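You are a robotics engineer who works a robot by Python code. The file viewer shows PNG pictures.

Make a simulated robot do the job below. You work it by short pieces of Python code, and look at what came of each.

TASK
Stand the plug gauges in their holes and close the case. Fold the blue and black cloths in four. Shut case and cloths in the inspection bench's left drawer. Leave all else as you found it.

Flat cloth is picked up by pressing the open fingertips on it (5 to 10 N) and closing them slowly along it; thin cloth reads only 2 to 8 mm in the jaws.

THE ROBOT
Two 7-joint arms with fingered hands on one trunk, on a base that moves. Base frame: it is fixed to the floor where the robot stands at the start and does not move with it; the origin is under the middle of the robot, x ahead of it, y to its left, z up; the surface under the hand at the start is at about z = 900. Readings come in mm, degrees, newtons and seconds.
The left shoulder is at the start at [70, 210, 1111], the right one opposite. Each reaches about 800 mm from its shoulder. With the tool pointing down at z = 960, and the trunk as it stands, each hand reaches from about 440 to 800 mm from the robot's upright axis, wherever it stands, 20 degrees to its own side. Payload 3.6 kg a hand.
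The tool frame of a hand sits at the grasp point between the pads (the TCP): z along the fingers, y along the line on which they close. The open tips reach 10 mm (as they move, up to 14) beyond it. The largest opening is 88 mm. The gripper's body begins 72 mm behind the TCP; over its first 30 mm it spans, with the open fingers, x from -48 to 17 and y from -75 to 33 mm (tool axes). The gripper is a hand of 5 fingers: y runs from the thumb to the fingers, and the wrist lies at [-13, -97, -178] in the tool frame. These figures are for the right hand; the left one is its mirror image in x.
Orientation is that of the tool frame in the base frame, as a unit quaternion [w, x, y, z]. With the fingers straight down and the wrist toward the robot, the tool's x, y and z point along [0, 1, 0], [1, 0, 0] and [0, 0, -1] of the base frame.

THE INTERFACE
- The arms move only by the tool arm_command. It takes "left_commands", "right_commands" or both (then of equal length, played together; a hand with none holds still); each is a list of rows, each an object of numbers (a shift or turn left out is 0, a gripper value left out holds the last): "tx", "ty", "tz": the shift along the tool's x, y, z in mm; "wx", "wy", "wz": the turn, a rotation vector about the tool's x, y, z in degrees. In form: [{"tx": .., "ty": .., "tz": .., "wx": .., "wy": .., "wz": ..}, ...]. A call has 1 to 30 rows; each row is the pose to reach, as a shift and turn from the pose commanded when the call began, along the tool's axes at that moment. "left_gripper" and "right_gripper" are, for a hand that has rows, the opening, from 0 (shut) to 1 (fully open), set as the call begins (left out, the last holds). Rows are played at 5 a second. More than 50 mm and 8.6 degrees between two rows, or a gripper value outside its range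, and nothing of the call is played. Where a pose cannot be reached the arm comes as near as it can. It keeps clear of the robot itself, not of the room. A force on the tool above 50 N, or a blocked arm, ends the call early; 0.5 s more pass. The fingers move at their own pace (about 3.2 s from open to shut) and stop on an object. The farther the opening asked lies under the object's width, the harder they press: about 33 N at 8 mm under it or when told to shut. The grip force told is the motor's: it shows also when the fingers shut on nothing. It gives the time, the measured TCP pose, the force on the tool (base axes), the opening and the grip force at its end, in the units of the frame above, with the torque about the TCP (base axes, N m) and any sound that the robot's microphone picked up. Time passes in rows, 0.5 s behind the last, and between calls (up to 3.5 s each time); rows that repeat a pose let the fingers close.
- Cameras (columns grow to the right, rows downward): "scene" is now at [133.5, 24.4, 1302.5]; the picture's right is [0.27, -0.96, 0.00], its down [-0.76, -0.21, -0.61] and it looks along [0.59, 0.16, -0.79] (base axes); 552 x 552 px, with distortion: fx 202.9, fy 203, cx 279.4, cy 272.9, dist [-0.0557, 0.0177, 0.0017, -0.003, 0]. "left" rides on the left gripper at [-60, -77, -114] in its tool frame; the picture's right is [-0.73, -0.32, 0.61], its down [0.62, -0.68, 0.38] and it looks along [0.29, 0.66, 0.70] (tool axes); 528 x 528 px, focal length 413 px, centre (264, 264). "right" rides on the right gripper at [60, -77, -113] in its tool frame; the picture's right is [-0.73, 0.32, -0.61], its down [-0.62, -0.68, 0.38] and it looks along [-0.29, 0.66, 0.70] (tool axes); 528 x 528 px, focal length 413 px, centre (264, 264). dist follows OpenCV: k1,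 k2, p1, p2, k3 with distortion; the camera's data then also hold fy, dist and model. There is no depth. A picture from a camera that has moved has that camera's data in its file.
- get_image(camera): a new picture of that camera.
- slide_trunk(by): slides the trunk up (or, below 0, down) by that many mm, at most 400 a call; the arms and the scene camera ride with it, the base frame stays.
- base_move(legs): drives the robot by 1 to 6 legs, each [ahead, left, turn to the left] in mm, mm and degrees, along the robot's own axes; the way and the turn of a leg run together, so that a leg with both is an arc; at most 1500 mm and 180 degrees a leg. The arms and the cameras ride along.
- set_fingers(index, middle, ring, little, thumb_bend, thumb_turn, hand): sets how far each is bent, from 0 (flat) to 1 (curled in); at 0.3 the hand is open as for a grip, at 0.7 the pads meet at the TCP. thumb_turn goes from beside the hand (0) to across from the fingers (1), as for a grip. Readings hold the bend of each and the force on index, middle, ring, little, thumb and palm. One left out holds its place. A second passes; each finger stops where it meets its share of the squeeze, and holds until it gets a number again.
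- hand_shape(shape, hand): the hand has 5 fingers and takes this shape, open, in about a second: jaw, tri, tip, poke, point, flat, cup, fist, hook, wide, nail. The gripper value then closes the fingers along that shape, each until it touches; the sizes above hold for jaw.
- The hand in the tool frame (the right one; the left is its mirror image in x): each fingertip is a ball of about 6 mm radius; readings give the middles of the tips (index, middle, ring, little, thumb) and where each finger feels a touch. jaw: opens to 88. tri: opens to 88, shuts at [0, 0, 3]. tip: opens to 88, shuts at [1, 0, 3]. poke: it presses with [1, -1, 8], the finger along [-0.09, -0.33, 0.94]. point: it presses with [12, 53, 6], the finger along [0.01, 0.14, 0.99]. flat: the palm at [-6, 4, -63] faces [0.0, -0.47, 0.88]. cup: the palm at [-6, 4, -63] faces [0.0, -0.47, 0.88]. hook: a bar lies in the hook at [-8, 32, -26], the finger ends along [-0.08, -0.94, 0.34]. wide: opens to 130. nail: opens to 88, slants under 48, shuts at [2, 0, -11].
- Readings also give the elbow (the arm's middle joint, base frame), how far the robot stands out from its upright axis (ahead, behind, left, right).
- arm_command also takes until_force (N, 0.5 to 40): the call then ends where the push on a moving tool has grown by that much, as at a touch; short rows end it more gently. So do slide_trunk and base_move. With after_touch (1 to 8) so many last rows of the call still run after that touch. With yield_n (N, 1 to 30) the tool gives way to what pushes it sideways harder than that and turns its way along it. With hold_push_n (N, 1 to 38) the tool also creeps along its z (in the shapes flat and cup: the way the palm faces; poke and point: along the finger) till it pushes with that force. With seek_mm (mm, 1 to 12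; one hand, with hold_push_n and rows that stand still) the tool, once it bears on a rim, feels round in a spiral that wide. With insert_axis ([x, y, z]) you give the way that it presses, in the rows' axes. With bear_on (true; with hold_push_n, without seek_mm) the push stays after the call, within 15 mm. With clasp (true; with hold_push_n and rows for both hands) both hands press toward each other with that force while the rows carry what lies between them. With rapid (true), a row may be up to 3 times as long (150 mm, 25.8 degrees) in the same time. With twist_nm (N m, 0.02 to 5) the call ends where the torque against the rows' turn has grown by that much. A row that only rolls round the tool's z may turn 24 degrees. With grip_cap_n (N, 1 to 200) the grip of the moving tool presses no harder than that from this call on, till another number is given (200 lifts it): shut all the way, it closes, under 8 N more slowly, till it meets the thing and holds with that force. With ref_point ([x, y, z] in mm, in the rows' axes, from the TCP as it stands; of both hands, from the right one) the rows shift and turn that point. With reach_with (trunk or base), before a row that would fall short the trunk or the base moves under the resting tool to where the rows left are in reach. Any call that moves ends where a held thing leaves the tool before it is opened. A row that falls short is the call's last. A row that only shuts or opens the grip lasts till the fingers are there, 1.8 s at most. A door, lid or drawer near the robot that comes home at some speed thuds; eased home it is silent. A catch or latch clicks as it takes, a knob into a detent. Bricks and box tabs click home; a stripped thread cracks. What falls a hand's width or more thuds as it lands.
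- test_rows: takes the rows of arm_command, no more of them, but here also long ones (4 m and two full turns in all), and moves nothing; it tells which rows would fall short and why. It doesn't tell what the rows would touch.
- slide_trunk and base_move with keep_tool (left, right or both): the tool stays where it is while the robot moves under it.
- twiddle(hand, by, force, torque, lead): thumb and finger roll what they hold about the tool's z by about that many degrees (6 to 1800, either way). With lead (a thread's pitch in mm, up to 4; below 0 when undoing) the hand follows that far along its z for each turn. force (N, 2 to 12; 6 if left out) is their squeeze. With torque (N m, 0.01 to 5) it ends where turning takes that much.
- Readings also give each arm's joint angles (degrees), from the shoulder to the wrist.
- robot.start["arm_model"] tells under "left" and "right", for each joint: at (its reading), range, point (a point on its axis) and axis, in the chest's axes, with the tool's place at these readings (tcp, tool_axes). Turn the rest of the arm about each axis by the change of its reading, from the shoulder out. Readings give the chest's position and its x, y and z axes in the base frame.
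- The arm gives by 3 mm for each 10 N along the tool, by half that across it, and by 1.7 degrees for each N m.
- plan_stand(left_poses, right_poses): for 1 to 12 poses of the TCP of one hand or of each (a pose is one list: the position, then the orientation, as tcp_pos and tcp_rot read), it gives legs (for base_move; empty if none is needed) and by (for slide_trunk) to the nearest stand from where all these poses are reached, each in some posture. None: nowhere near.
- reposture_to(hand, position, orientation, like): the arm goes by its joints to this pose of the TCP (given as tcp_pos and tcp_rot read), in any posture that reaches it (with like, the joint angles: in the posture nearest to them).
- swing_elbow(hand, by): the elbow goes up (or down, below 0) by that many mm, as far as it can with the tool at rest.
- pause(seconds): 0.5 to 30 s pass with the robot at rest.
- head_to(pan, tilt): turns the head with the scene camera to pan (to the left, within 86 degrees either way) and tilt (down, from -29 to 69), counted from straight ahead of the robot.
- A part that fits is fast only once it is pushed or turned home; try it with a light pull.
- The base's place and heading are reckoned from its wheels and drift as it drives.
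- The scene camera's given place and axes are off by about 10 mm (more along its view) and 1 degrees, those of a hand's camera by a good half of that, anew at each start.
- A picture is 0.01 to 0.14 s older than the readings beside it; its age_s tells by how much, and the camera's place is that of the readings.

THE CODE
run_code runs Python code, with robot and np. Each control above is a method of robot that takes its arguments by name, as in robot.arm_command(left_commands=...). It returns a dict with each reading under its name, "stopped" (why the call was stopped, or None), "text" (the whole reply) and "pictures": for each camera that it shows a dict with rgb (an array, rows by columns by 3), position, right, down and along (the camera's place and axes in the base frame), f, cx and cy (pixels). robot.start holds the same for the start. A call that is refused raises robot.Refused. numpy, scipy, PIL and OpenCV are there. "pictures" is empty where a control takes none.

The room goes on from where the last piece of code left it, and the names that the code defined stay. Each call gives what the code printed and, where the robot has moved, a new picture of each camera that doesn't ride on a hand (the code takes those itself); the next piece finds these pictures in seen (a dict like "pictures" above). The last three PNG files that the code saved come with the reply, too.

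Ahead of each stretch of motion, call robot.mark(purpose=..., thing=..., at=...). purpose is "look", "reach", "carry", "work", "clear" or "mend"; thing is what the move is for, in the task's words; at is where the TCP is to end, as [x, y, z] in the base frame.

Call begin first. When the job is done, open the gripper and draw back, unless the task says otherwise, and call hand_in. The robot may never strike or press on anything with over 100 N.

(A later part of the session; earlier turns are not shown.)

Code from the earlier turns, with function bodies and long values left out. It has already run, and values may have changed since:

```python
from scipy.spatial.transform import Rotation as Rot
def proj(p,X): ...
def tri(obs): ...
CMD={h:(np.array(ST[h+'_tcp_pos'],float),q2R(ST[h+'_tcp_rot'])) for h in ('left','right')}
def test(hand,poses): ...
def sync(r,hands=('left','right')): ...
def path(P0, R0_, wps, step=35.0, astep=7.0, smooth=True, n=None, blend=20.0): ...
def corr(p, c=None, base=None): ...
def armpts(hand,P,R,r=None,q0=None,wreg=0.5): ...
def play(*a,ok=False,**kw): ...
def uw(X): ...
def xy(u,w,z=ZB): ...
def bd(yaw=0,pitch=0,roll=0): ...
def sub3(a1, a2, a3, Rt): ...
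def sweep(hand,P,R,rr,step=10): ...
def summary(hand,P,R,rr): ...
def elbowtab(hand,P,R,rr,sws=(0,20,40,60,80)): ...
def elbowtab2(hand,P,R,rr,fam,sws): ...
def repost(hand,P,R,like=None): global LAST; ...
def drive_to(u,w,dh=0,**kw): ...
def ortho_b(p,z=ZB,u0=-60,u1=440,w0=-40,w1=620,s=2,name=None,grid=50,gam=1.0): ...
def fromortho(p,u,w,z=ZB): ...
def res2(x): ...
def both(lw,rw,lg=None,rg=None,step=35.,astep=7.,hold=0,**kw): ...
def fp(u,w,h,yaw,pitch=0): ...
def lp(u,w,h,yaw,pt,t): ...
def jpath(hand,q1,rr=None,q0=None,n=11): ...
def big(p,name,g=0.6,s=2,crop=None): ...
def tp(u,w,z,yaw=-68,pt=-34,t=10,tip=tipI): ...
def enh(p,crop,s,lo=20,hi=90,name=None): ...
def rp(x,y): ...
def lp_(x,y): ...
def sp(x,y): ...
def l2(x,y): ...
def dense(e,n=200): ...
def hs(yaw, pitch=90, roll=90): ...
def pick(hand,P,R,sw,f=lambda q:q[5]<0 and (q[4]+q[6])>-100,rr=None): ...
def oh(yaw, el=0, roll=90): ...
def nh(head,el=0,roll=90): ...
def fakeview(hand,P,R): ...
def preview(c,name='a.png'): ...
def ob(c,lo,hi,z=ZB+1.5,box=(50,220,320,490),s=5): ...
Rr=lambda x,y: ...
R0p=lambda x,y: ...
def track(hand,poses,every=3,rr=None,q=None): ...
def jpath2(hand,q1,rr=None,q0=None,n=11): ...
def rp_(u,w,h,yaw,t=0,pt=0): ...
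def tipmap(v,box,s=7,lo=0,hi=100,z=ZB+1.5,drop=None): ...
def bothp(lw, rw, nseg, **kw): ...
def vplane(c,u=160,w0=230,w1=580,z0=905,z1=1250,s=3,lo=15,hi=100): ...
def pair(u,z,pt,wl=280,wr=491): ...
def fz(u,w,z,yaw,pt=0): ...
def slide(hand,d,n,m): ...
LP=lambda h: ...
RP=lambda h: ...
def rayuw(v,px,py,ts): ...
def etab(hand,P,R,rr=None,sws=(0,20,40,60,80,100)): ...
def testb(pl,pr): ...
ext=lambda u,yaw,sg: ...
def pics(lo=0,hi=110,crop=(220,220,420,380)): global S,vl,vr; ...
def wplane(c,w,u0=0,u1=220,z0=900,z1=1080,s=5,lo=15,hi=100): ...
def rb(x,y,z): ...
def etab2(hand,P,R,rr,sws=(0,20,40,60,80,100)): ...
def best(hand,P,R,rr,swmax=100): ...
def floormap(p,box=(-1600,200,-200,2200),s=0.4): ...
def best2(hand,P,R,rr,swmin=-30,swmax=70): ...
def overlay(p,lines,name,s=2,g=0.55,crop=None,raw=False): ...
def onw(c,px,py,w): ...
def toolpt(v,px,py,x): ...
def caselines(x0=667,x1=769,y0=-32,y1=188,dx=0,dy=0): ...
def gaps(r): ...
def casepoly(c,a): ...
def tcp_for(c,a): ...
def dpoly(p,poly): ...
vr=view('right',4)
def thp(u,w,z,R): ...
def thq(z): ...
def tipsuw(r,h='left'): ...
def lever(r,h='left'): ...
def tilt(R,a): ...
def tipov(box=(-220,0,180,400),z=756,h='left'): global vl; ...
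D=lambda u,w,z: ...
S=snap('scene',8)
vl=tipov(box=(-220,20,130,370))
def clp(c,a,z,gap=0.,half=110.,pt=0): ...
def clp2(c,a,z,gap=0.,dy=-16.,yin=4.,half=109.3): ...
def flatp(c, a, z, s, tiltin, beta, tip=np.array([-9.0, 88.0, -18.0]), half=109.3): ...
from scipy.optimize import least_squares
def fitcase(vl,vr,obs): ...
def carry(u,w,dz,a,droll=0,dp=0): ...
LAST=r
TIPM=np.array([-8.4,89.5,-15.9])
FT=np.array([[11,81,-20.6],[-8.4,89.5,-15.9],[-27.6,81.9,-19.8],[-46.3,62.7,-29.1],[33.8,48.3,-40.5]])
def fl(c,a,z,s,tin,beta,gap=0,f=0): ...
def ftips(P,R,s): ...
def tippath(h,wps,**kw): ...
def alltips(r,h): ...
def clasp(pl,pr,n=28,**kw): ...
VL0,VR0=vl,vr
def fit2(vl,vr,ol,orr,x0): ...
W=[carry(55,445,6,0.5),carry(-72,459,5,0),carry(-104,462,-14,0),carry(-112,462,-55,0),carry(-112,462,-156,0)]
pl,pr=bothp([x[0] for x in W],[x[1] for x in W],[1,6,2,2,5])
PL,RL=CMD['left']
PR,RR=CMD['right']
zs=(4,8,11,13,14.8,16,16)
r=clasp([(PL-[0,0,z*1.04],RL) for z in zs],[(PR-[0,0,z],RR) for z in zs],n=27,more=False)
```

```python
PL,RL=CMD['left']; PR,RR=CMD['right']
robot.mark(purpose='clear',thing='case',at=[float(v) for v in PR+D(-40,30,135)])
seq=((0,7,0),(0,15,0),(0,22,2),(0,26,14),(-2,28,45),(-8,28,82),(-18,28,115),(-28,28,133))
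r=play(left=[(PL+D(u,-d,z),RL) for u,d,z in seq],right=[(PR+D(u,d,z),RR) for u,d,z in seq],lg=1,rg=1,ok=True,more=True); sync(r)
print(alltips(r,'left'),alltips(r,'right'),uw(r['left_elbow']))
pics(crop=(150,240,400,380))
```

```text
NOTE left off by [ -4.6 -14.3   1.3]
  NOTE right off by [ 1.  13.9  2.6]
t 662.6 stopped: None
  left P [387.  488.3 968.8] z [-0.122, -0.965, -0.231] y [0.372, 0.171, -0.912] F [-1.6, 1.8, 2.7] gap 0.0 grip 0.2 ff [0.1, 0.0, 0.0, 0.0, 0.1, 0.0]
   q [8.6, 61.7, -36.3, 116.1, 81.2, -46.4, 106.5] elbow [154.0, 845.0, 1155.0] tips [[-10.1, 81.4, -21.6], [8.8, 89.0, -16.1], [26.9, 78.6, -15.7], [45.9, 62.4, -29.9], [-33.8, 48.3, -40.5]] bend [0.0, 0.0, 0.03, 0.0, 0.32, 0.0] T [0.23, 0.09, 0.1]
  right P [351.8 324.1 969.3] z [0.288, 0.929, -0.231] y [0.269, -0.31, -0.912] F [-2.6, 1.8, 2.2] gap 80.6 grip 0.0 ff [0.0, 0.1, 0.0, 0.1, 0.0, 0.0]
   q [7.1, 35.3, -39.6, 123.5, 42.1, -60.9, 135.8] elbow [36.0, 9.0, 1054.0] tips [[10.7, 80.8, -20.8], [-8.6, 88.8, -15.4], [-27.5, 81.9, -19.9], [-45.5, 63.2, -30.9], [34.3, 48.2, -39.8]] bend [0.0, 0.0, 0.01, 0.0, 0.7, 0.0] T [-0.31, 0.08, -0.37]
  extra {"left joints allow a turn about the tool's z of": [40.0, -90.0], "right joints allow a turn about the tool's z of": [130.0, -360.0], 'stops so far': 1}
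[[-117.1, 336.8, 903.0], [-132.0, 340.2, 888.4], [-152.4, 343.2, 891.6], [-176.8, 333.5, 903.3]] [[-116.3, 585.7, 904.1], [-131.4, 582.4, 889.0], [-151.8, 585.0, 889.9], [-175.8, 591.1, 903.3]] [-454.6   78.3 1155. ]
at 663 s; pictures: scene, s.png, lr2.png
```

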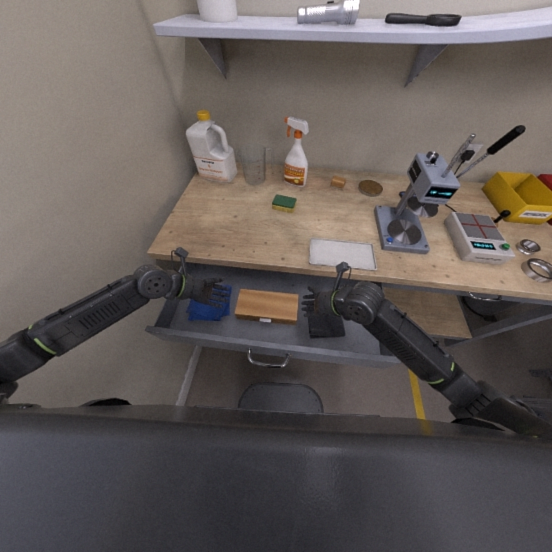

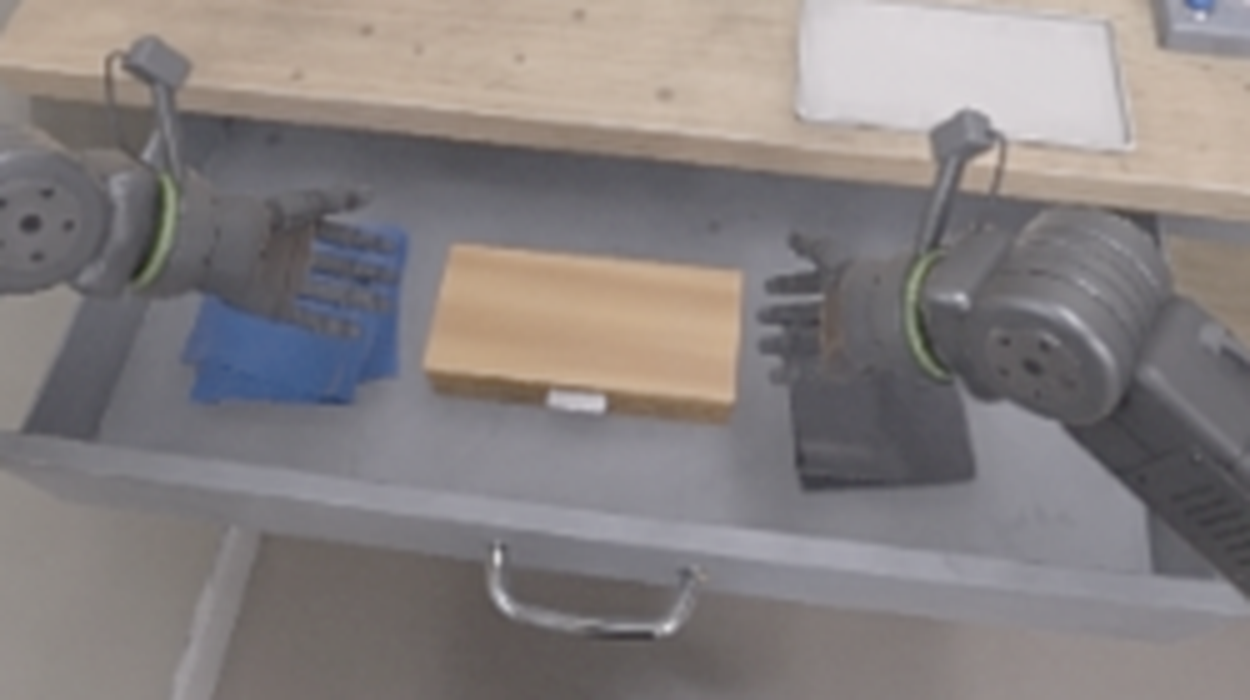

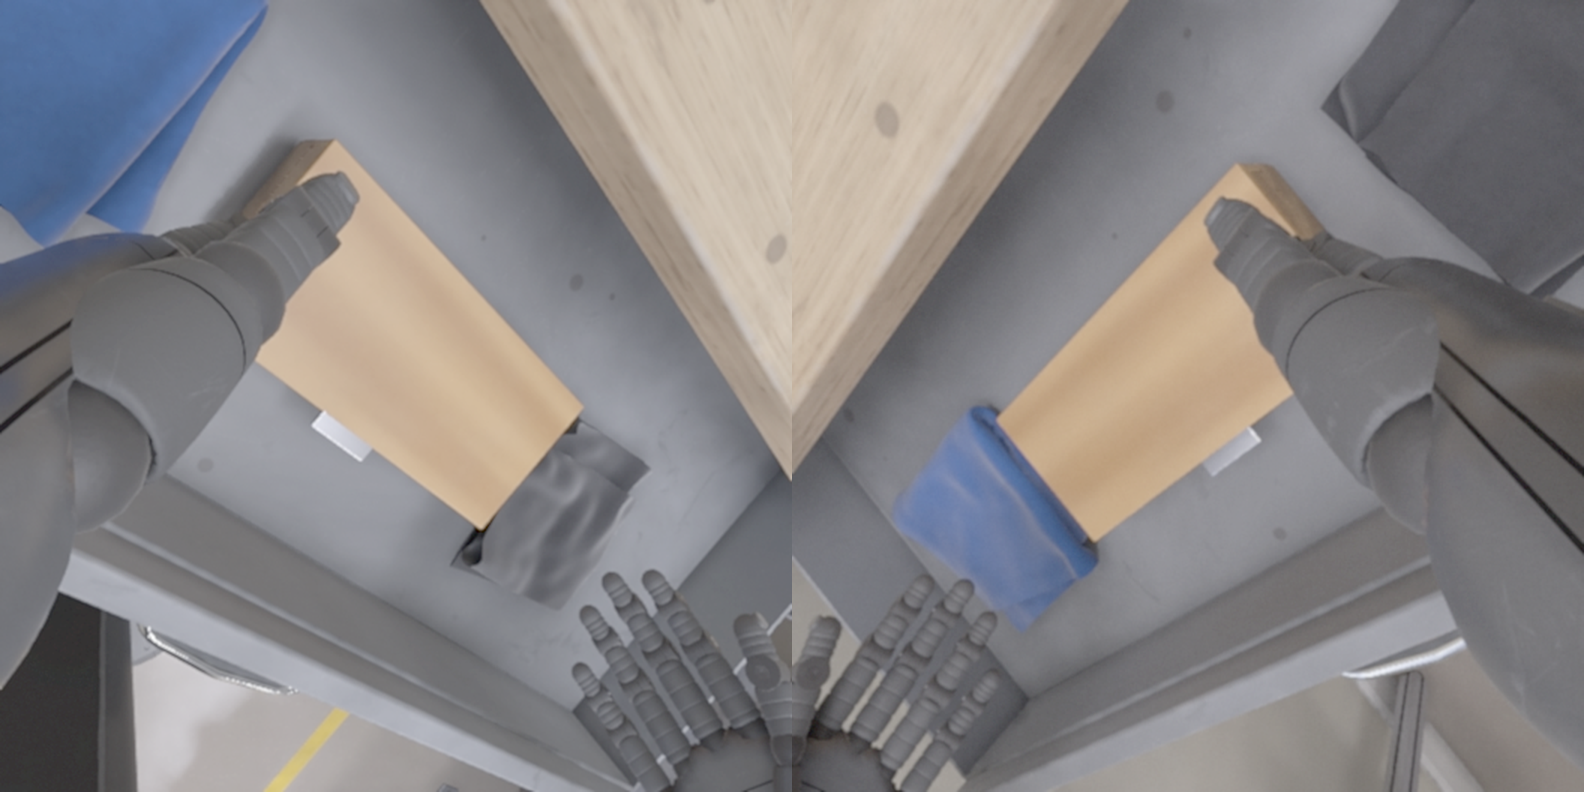

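```python
import inspect
pics()
```

```text
at 663 s; pictures: s.png, lr2.png
```

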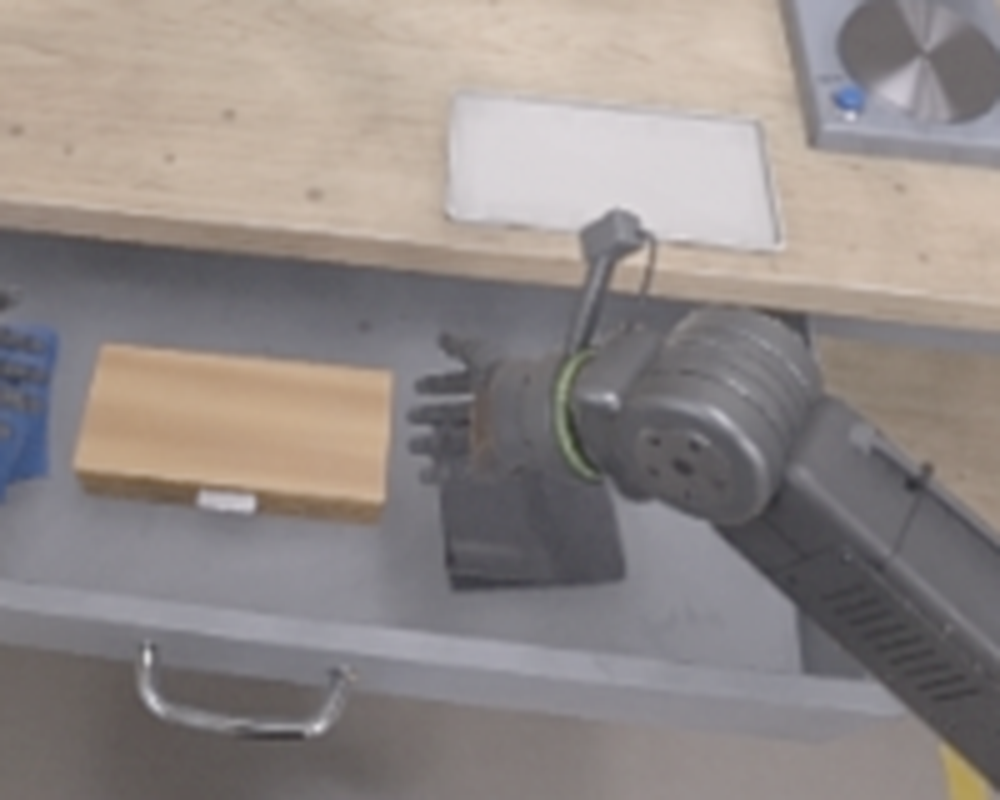

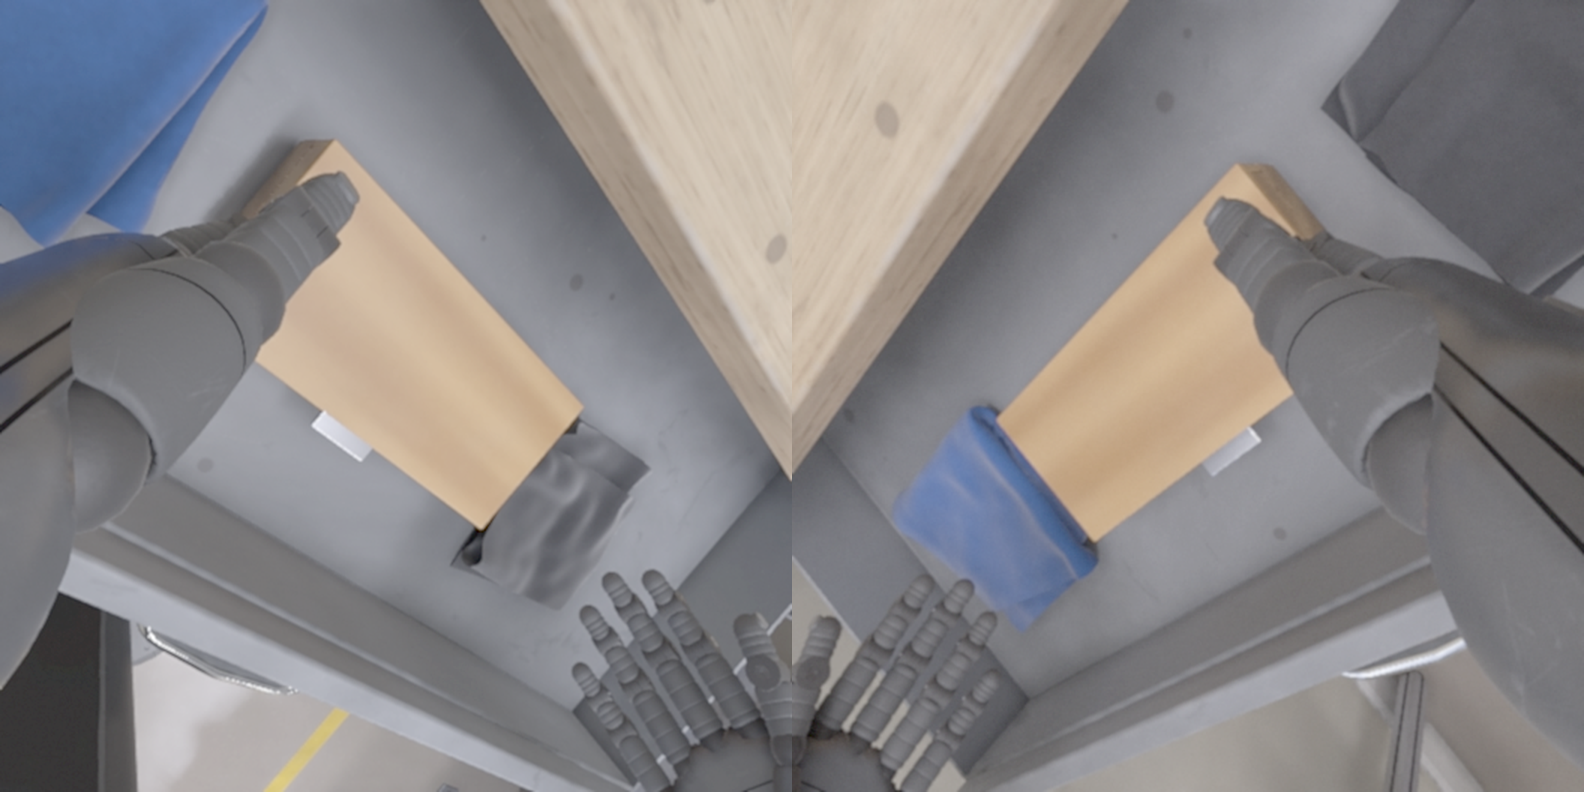

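```python
big(S,'sfull.png',0.55,2)
print(LAST['chest position'],LAST['robot x, y, heading'],LAST['stands out'],LAST['trunk travel left (down, up)'])
print(uw(np.array(LAST['chest position'])))
for h in ('left','right'):
    print(h,np.round(uw(CMD[h][0])),np.round(CMD[h][1],2),LAST[h+'_joint angles'],np.round(uw(np.array(LAST[h+'_elbow']))))
print(FT)
print({k:(v['range']) for k,v in enumerate(robot.start['arm_model']['right']['joints'])} if 'joints' in robot.start['arm_model']['right'] else robot.start['arm_model']['right'])
```

```text
[-30.1, 396.0, 1310.3] [-28.6, 398.7, -8.8] [460.0, 270.0, 550.0, 450.0] [-847.0, 93.0]
[-539.7  556.1 1310.3]
left [-151.  378.  969.] [[-0.9  0.4 -0.1]
 [ 0.2  0.2 -1. ]
 [-0.3 -0.9 -0.2]] [8.6, 61.7, -36.3, 116.1, 81.2, -46.4, 106.5] [-455.   78. 1155.]
right [-151.  546.  969.] [[ 0.9  0.3  0.3]
 [-0.2 -0.3  0.9]
 [ 0.3 -0.9 -0.2]] [7.1, 35.3, -39.6, 123.5, 42.1, -60.9, 135.8] [-393.  920. 1054.]
[[ 11.   81.  -20.6]
 [ -8.4  89.5 -15.9]
 [-27.6  81.9 -19.8]
 [-46.3  62.7 -29.1]
 [ 33.8  48.3 -40.5]]
{'at': [137.99, 9.12, -113.08, 103.02, -83.59, 67.01, -89.55], 'range': [[-66.0, 170.0], [-23.0, 147.0], [-147.0, 147.0], [2.0, 144.0], [-164.0, 164.0], [-81.0, 81.0], [-172.0, 172.0]], 'point': [[67.8, -144.2, 0.0], [67.8, -212.1, -0.1], [128.5, -226.8, 67.6], [281.4, -234.6, 220.9], [324.1, -147.3, 211.5], [369.8, 35.1, 149.5], [403.0, 35.2, 105.6]], 'axis': [[0.0, -1.0, -0.0016], [0.7444, 0.0011, -0.6678], [0.6593, -0.1596, 0.7347], [-0.6433, 0.386, 0.6612], [0.2306, 0.9212, -0.3134], [-0.7973, -0.0057, -0.6035], [0.6035, 0.0017, -0.7973]], 'slides': [False, False, False, False, False, False, False], 'tcp': [467.1, 48.1, -28.1], 'tool_axes': [[0.0007, 1.0, 0.0026], [1.0, -0.0007, 0.0021], [0.0021, 0.0026, -1.0]]}
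at 663 s; pictures: sfull.png
```

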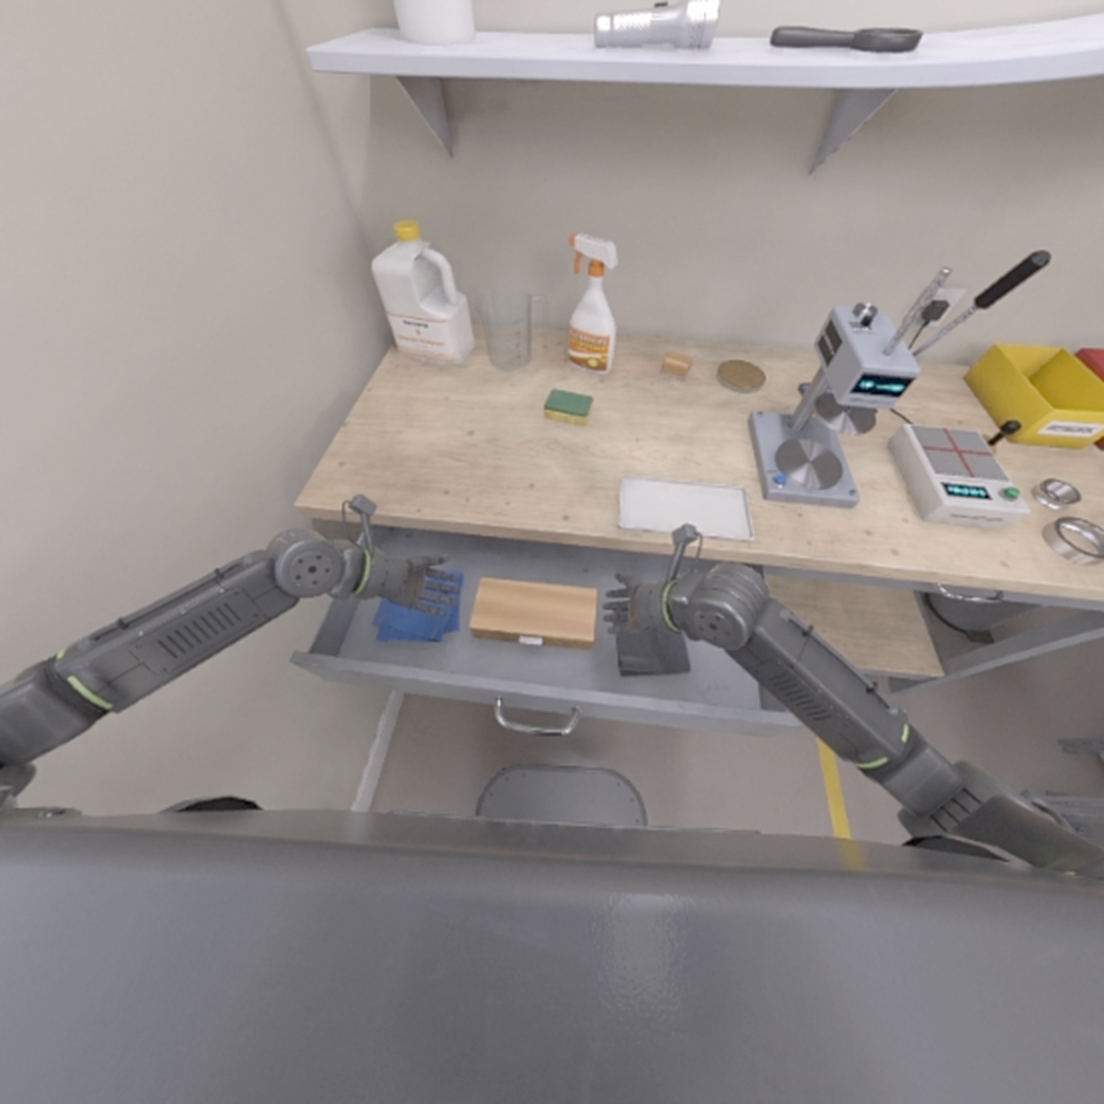

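```python
def tp2P(tip,R): return tip-R@TIPM
q0=np.array(LAST['right_joint angles'])
for yaw in (0,20,35):
  for roll in (0,20,40):
    q=q0.copy(); out=[]
    for u,z,p in ((-300,880,-35),(-290,815,-28),(-200,810,-20),(-100,800,-10),(0,795,0),(47,795,0)):
        R=bd(yaw,p,roll); P=tp2P(xy(u,630,z),R)
        q,e,mg,pts=armpts('right',P,R,None,q)
        out.append((round(float(np.max(np.abs(e))),1),round(mg)))
    print(yaw,roll,out,np.round(q).astype(int).tolist())
print(np.round(bd(0,0,20),2))
```

```text
0 0 [(0.0, 2), (0.0, 0), (0.0, 3), (0.0, 9), (0.0, 19), (0.0, 25)] [47, 26, -97, 81, 9, -56, 94]
0 20 [(19.4, 3), (0.0, 12), (0.0, 20), (0.0, 32), (0.0, 41), (0.0, 45)] [28, 31, -68, 82, 7, -36, 81]
0 40 [(0.0, 6), (0.0, 20), (0.0, 28), (0.0, 41), (0.0, 56), (0.0, 55)] [21, 32, -59, 76, 29, -13, 65]
20 0 [(0.0, 0), (0.0, 3), (0.0, 11), (0.0, 24), (0.0, 38), (0.0, 43)] [46, 35, -94, 82, 12, -38, 72]
20 20 [(0.0, 1), (0.0, 13), (0.0, 23), (0.0, 38), (0.0, 57), (0.0, 60)] [35, 37, -75, 76, 45, -21, 38]
20 40 [(0.0, 12), (0.0, 24), (0.0, 34), (0.0, 49), (0.0, 56), (0.0, 49)] [22, 30, -47, 63, 99, -32, -23]
35 0 [(0.0, 0), (0.0, 8), (0.0, 20), (0.0, 36), (0.0, 52), (0.0, 50)] [50, 38, -97, 78, 27, -23, 49]
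35 20 [(0.0, 5), (0.0, 16), (0.0, 27), (0.0, 44), (0.0, 59), (0.0, 55)] [36, 36, -71, 67, 92, -26, -20]
35 40 [(0.0, 17), (0.0, 29), (0.0, 37), (0.0, 37), (0.0, 35), (0.0, 28)] [30, 24, -41, 45, 104, -53, -44]
[[ 0.2  1.   0.1]
 [ 0.9 -0.2  0.3]
 [ 0.3  0.  -0.9]]
at 663 s; pictures: none, as the robot has not moved
```

```python
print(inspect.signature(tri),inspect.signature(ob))
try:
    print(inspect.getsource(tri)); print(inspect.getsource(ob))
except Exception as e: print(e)
def W(u,w,z,yaw,p,roll):
    R=bd(yaw,p,roll); return (tp2P(xy(u,w,z),R),R)
wps=[W(-215,610,905,12,-40,62),W(-296,630,892,10,-36,45),W(-302,632,860,10,-32,40),W(-296,632,812,10,-26,38)]
pr=tippath('right',wps,step=35,astep=7)
track('right',pr,1)
for P,R in pr: 
    t=ftips(P,R,1); print(t[1],'minz',t[:,2].min(),'maxu',t[:,0].max())
Pl,Rl=CMD['left']
pl=path(Pl,Rl,[(Pl+D(-10,0,55),Rl)],n=len(pr))
track('left',pl,3)
print(testb(pl,pr))
```

```text
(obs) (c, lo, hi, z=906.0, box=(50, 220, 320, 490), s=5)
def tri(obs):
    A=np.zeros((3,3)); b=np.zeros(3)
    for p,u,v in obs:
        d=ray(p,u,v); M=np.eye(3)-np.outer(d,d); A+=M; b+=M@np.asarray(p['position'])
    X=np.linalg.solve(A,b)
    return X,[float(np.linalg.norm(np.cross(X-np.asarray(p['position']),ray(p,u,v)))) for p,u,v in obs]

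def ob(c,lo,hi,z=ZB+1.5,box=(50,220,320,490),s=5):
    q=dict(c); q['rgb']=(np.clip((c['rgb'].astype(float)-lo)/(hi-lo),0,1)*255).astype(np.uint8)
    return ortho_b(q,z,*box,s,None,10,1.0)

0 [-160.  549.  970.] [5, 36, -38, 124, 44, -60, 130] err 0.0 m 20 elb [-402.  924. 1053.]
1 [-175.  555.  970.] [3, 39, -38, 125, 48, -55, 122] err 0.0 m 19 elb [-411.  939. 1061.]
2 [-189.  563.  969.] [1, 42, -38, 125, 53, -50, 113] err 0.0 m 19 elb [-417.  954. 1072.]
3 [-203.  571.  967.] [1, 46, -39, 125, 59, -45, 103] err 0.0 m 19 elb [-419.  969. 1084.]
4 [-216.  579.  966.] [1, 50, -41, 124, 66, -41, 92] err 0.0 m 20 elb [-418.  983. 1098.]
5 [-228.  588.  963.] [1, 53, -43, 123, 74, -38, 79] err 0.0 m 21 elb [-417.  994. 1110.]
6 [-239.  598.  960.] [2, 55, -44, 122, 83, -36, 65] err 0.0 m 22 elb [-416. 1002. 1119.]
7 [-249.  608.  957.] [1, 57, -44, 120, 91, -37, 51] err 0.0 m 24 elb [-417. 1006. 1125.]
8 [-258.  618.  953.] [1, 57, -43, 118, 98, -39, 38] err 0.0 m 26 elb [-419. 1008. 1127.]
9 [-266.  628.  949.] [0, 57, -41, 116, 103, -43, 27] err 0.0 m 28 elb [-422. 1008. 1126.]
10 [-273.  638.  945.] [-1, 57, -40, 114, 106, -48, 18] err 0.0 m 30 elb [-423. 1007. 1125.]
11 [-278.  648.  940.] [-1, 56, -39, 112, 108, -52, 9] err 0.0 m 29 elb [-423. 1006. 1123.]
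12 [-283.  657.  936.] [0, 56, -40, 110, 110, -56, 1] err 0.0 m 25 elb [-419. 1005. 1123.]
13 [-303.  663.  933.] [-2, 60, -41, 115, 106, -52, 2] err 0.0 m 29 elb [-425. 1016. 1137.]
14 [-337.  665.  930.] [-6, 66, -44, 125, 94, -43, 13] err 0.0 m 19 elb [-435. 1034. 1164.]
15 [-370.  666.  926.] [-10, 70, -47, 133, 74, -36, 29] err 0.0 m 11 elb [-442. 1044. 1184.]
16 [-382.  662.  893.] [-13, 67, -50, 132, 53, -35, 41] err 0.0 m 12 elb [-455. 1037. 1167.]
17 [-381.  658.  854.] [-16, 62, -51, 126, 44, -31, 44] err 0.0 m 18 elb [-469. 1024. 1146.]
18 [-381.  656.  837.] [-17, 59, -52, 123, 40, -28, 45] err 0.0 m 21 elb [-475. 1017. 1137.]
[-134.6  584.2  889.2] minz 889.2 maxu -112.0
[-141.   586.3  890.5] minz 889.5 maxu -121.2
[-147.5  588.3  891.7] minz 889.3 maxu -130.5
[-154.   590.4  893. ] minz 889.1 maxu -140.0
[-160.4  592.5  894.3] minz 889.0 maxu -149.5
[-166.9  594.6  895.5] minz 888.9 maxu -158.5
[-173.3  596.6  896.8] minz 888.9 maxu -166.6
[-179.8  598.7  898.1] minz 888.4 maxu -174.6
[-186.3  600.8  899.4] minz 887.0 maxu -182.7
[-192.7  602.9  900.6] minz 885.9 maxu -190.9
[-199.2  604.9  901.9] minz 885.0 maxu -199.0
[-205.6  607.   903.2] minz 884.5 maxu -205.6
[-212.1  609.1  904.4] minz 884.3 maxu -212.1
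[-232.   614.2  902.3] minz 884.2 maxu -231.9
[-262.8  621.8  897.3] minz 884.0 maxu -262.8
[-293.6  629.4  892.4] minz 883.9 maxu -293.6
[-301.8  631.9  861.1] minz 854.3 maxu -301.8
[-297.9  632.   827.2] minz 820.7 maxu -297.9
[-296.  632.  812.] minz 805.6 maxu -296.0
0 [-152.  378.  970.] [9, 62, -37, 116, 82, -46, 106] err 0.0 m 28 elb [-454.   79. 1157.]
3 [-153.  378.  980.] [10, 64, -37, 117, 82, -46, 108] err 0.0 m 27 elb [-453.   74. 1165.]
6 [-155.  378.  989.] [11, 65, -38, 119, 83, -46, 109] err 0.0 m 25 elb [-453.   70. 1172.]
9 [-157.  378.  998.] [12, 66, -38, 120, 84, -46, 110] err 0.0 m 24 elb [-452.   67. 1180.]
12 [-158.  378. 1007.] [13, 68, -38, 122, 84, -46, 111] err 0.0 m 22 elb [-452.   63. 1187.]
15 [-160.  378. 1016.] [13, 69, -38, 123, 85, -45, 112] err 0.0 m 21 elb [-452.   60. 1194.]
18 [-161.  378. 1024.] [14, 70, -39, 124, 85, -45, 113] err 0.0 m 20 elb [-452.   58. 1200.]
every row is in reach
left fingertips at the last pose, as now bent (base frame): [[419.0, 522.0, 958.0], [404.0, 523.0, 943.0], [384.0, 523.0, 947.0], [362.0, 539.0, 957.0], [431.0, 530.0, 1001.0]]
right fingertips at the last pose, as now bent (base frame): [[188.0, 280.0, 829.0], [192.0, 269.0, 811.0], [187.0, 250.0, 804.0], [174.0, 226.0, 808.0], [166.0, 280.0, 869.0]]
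at 663 s; pictures: scene
```

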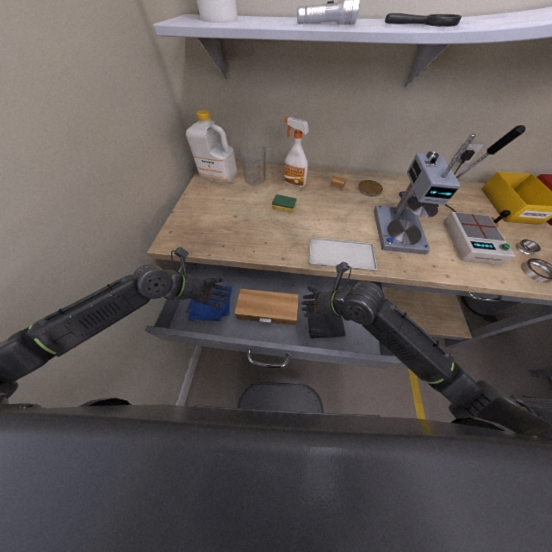

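```python
X,e=tri([(vl,582/1.5,410/1.5),(vr,(1238-792)/1.5,163/1.5)]); print(np.round(uw(X)),e)
X,e=tri([(vl,333/1.5,140/1.5),(vr,(1000-792)/1.5,418/1.5)]); print(np.round(uw(X)),e)
wps=[W(-292,628,900,8,-40,47),W(-303,632,862,10,-33,41),W(-294,632,812,10,-26,38)]
pr=tippath('right',wps,step=35,astep=7.5)
track('right',pr,2)
for P,R in pr: 
    t=ftips(P,R,1); print(t[1],'minz',t[:,2].min(),'maxu',t[:,0].max())
pl=path(Pl,Rl,[(Pl+D(-10,40,50),Rl)],n=len(pr))
track('left',pl,4)
print(testb(pl,pr))
```

```text
[-62. 565. 806.] [0.2585948793518422, 0.2585948793517257]
[-61. 347. 802.] [3.552804200762134, 3.5528042007620884]
0 [-164.  549.  969.] [5, 36, -38, 124, 43, -60, 130] err 0.0 m 20 elb [-402.  925. 1054.]
2 [-210.  565.  967.] [1, 44, -40, 128, 50, -53, 114] err 0.0 m 16 elb [-419.  961. 1077.]
4 [-253.  584.  962.] [-1, 53, -43, 130, 57, -45, 97] err 0.0 m 14 elb [-425.  994. 1108.]
6 [-292.  606.  956.] [-1, 61, -47, 131, 65, -38, 77] err 0.0 m 13 elb [-425. 1018. 1141.]
8 [-326.  631.  948.] [0, 67, -52, 132, 74, -35, 56] err 0.0 m 12 elb [-423. 1034. 1167.]
10 [-355.  655.  940.] [1, 71, -55, 132, 80, -35, 35] err 0.0 m 12 elb [-422. 1044. 1187.]
12 [-383.  663.  894.] [-5, 69, -59, 132, 55, -31, 42] err 0.0 m 12 elb [-438. 1040. 1176.]
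14 [-379.  656.  837.] [-11, 61, -58, 123, 37, -27, 50] err 0.0 m 21 elb [-460. 1021. 1141.]
[-138.8  585.2  889.1] minz 889.1 maxu -116.0
[-152.9  589.2  890.1] minz 889.3 maxu -132.7
[-167.   593.1  891.1] minz 889.0 maxu -149.8
[-181.1  597.   892.1] minz 888.8 maxu -167.2
[-195.2  601.   893.1] minz 888.6 maxu -184.8
[-209.3  604.9  894.1] minz 888.6 maxu -201.8
[-223.4  608.9  895.1] minz 888.7 maxu -217.8
[-237.5  612.8  896.1] minz 888.9 maxu -233.9
[-251.6  616.7  897.1] minz 889.3 maxu -250.1
[-265.7  620.7  898.1] minz 889.8 maxu -265.7
[-279.9  624.6  899.1] minz 890.5 maxu -279.9
[-293.3  628.5  895.4] minz 886.7 maxu -293.3
[-303.   632.   861.9] minz 854.9 maxu -303.0
[-296.8  632.   827.5] minz 820.9 maxu -296.8
[-294.  632.  812.] minz 805.6 maxu -294.0
0 [-152.  379.  971.] [9, 62, -37, 116, 82, -47, 107] err 0.0 m 28 elb [-453.   79. 1156.]
4 [-155.  391.  985.] [11, 63, -38, 119, 79, -47, 111] err 0.0 m 25 elb [-450.   77. 1161.]
8 [-158.  402.  999.] [13, 63, -39, 122, 77, -48, 116] err 0.0 m 22 elb [-446.   76. 1163.]
12 [-160.  414. 1014.] [14, 63, -39, 125, 75, -49, 121] err 0.0 m 19 elb [-442.   76. 1163.]
14 [-161.  418. 1019.] [15, 62, -39, 126, 74, -50, 122] err 0.0 m 18 elb [-440.   77. 1163.]
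every row is in reach
left fingertips at the last pose, as now bent (base frame): [[411.0, 483.0, 953.0], [396.0, 483.0, 938.0], [375.0, 484.0, 942.0], [354.0, 500.0, 953.0], [423.0, 491.0, 996.0]]
right fingertips at the last pose, as now bent (base frame): [[190.0, 279.0, 829.0], [194.0, 269.0, 811.0], [189.0, 250.0, 805.0], [176.0, 225.0, 808.0], [168.0, 279.0, 869.0]]
at 663 s; pictures: scene
```

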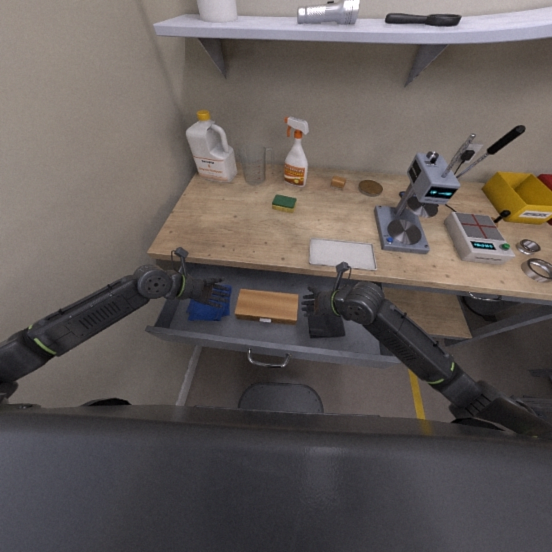

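```python
robot.mark(purpose='reach',thing="inspection bench's left drawer",at=[float(x) for x in pr[-1][0]])
r=play(left=pl,right=pr,more=True)
print(alltips(r,'right'),np.round(uw(np.array(r['left_elbow']))))
pics()
```

```text
t 666.4 stopped: None
  left P [ 368.7  450.9 1019.1] z [-0.122, -0.965, -0.231] y [0.372, 0.171, -0.912] F [-1.2, 2.3, 2.8] gap 0.0 grip 0.1 ff [0.1, 0.1, 0.2, 0.0, 0.1, 0.1]
   q [12.3, 60.8, -35.9, 126.8, 73.5, -52.0, 121.8] elbow [164.0, 841.0, 1155.0] tips [[-10.1, 81.4, -21.6], [8.8, 89.0, -16.1], [26.8, 78.5, -17.5], [45.9, 62.4, -29.9], [-33.8, 48.3, -40.5]] bend [0.0, 0.0, 0.01, 0.0, 0.32, 0.0] T [0.21, 0.13, 0.05]
  right P [105.4 263.8 836.6] z [-0.419, 0.571, -0.706] y [0.908, 0.242, -0.343] F [-1.5, 0.8, 1.0] gap 80.6 grip 0.2 ff [0.0, 0.0, 0.1, 0.0, 0.1, 0.0]
   q [-12.3, 61.3, -57.0, 123.0, 38.5, -26.2, 47.9] elbow [-53.0, -74.0, 1142.0] tips [[10.7, 80.8, -20.8], [-8.6, 88.8, -15.4], [-27.5, 81.9, -19.9], [-45.5, 63.2, -30.9], [34.3, 48.2, -39.8]] bend [0.0, 0.0, 0.0, 0.0, 0.7, 0.0] T [-0.14, -0.06, -0.2]
  extra {"left joints allow a turn about the tool's z of": [170.0, -110.0], "right joints allow a turn about the tool's z of": [60.0, -10.0], 'stops so far': 1}
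[[-302.2, 623.6, 830.2], [-295.7, 632.5, 811.7], [-296.4, 652.2, 805.5], [-303.6, 679.3, 808.6]] [-444.   80. 1155.]
at 666 s; pictures: scene, s.png, lr2.png
```

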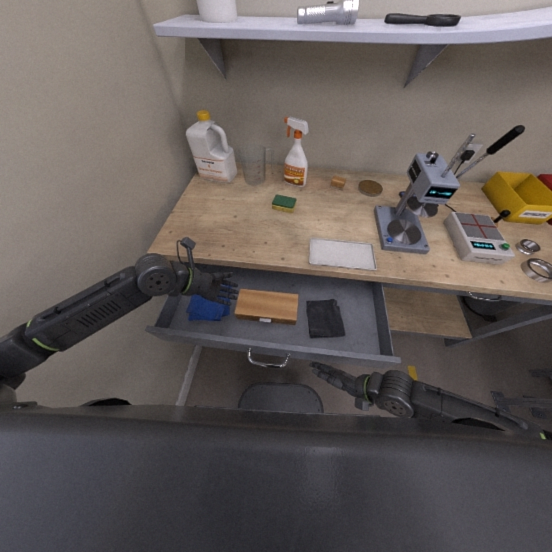

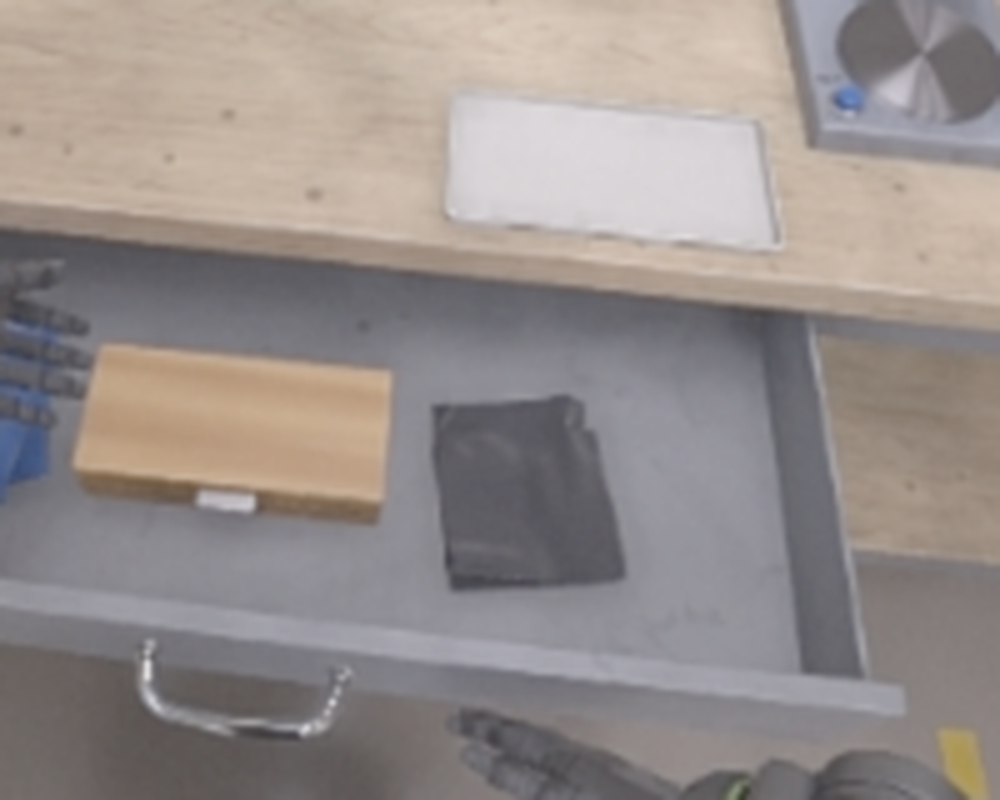

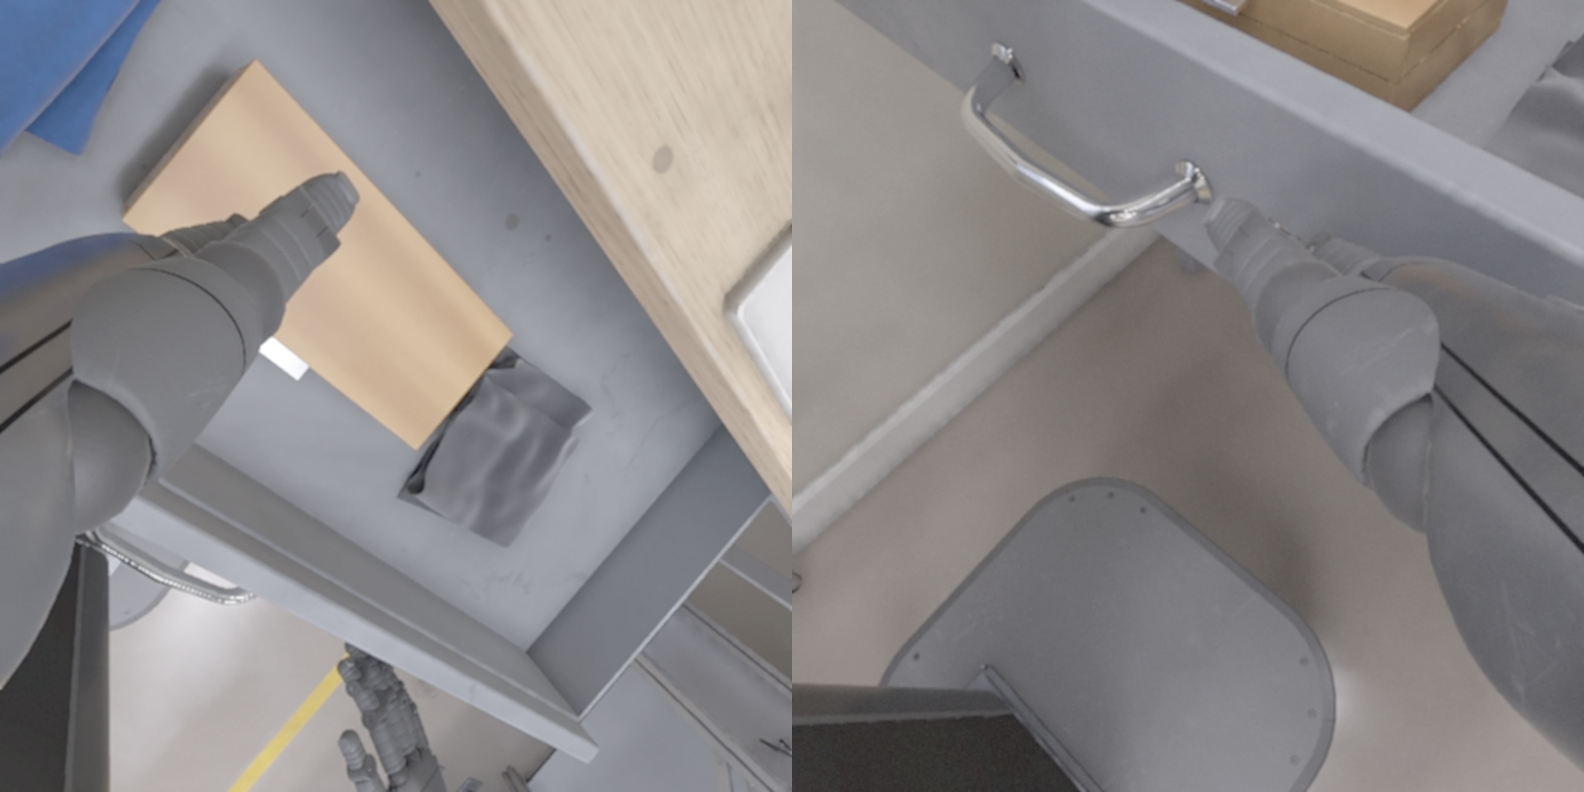

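```python
wps=[W(-282,632,793,10,-24,38),W(16,632,788,8,0,34)]
ps=tippath('right',wps,step=18,astep=6)
print(len(ps)); track('right',ps,3)
Pe,Re=W(43,632,788,8,0,34)
print(ftips(Pe,Re,1))
for nm,t in (('cam',(60,-77,-113)),('thumbmid',(36,20,-60)),('thumbbase',(25,-15,-85)),('knuckle',(12,10,-70)),('wrist',(-13,-97,-178))):
    print(nm,np.round(uw(Pe+Re@np.array(t))))
print(test('right',ps+[(Pe,Re)]))
```

```text
19
0 [-374.  655.  827.] [-12, 60, -57, 121, 38, -26, 48] err 0.0 m 23 elb [-463. 1017. 1134.]
3 [-329.  651.  811.] [-7, 56, -57, 115, 38, -24, 48] err 0.0 m 29 elb [-451. 1004. 1117.]
6 [-277.  646.  804.] [-2, 53, -56, 110, 39, -24, 48] err 0.0 m 34 elb [-436.  991. 1103.]
9 [-225.  642.  798.] [2, 48, -55, 104, 39, -24, 47] err 0.0 m 40 elb [-419.  975. 1089.]
12 [-172.  637.  791.] [7, 44, -55, 97, 40, -22, 46] err 0.0 m 47 elb [-400.  956. 1076.]
15 [-119.  632.  785.] [12, 39, -55, 89, 41, -20, 44] err 0.0 m 55 elb [-377.  933. 1066.]
18 [-75. 629. 780.] [17, 35, -55, 80, 42, -17, 42] err 0.0 m 58 elb [-356.  912. 1060.]
[[ 32.7 619.9 802.7]
 [ 43.  632.  788. ]
 [ 38.  651.  780.5]
 [ 21.9 674.2 777.7]
 [ -0.8 616.7 832. ]]
cam [-122.  653.  907.]
thumbmid [-28. 630. 849.]
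thumbbase [-59. 657. 864.]
knuckle [-34. 656. 844.]
wrist [-129.  751.  920.]
every row is in reach
right fingertips at the last pose, as now bent (base frame): [[517.0, 212.0, 803.0], [524.0, 199.0, 788.0], [516.0, 181.0, 781.0], [495.0, 162.0, 780.0], [484.0, 224.0, 832.0]]
at 666 s; pictures: scene
```

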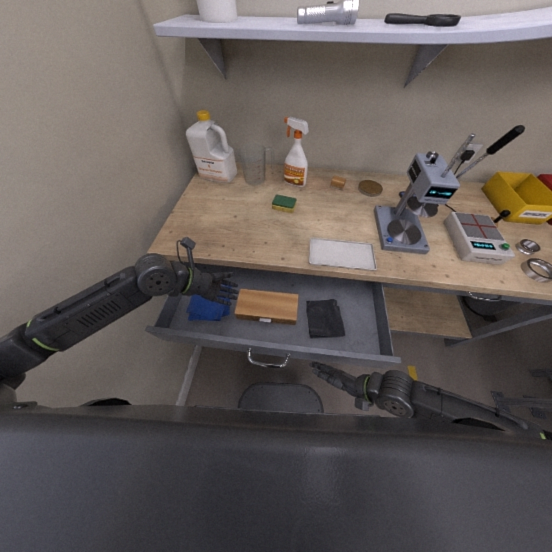

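```python
wps=[W(-282,632,790,10,-24,38),W(14,632,784,8,0,34)]
ps=tippath('right',wps,step=18,astep=6)
Pe,Re=W(43,632,784,8,0,34)
robot.mark(purpose='work',thing="inspection bench's left drawer",at=[float(x) for x in Pe])
r=play(right=ps,more=True)
print(alltips(r,'right'))
F=np.array(r['right_contact_force'])
if np.linalg.norm(F)<14:
    ps2=tippath('right',[W(56,632,784,8,0,34)],step=4,astep=6,smooth=False)
    r=play(right=ps2,until_force=12,ok=True,more=True)
    print(alltips(r,'right')); print(r['text'][:600])
pics()
```

```text
t 670.9 stopped: None
  right P [405.1 229.3 775. ] z [0.033, 0.563, -0.826] y [0.998, -0.064, -0.004] F [-6.8, 2.6, 0.7] gap 80.6 grip 0.0 ff [0.1, 5.5, 0.0, 0.1, 0.0, 0.1]
   q [16.6, 34.6, -56.0, 79.7, 44.2, -16.2, 39.9] elbow [74.0, 11.0, 1061.0] tips [[10.7, 80.8, -20.8], [-9.2, 90.2, -18.2], [-27.5, 81.9, -19.9], [-45.5, 63.2, -30.9], [34.3, 48.2, -39.8]] bend [0.0, 0.0, 0.0, 0.0, 0.7, 0.0] T [-0.05, 0.02, -0.03]
  extra {'right_touch': [None, [-13.0, 96.3, -16.6], None, None, None], "right joints allow a turn about the tool's z of": [150.0, -10.0], 'stops so far': 1}
[[1.3, 617.9, 797.9], [12.8, 631.3, 784.5], [7.0, 648.5, 775.6], [-8.4, 672.1, 774.6]]
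t 673.6 stopped: stopped in row 11 (right hand): the force on the tool changed by as much as was asked; the commanded pose now lies on the row's line, as far along as the tool got
  right P [436.3 220.3 775. ] z [0.051, 0.559, -0.827] y [0.997, -0.076, 0.011] F [-12.9, 1.3, 3.6] gap 80.6 grip 0.0 ff [0.1, 11.4, 0.0, 0.0, 0.0, 0.1]
   q [23.6, 33.3, -61.5, 72.8, 52.1, -13.3, 36.3] elbow [104.0, 14.0, 1069.0] tips [[10.7, 80.8, -20.8], [-8.3, 87.4, -14.4], [-27.5, 81.9, -19.9], [-45.5, 63.2, -30.9], [34.3, 48.2, -39.8]] bend [0.0, 0.0, 0.0, 0.0, 0.7, 0.0] T [-0.13, -0.19, -0.3]
  extra {'right_touch': [None, [-11.6, 94.3, -14.9], None, None, None], "right joints allow a turn about the tool's z of": [80.0, 0.0], 'heard': 'click', 'stops so far': 1, 'stopped in row 11 (right hand)': "the force on the tool changed by as much as was asked; the commanded pose now lies on the row's line, as far along as the tool got"}
[[33.5, 621.1, 799.1], [41.9, 632.1, 783.2], [39.1, 651.7, 776.9], [23.4, 675.1, 775.7]]
clock: 673.6
left_tcp_pos: [367.9, 451.6, 1019.4]
left_tcp_rot: [0.072, 0.187, 0.761, -0.617]
left_contact_force: [-1.0, 2.0, 3.3]
left_ft_torque: [0.28, 0.15, 0.05]
left_finger_gap: 0.0
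left_grip_force: 0.0
left_shape: flat
left_bend: [0.0, 0.0, 0.01, 0.0, 0.32, 0.0]
left_finger forces: [0.0, 0.1, 0.0, 0.0, 0.0, 0.0]
left_fingertips: [[-10.1, 81.4, -21.6], [8.8, 89.0, -16.1], [26.8, 78.5, -17.5], [45.9, 62.4, -29.9], [-33.8, 48.3, -40.5]]
left_joint angles: [12.3, 60.8, -36.0, 126.7, 73.5, -51.9, 121.6]
left_elbow: [164.0, 841.0, 1155.0]
right_tcp_pos: [436.3, 220.3, 775.0]
right_tcp_rot: [-0
at 674 s; pictures: scene, s.png, lr2.png
```

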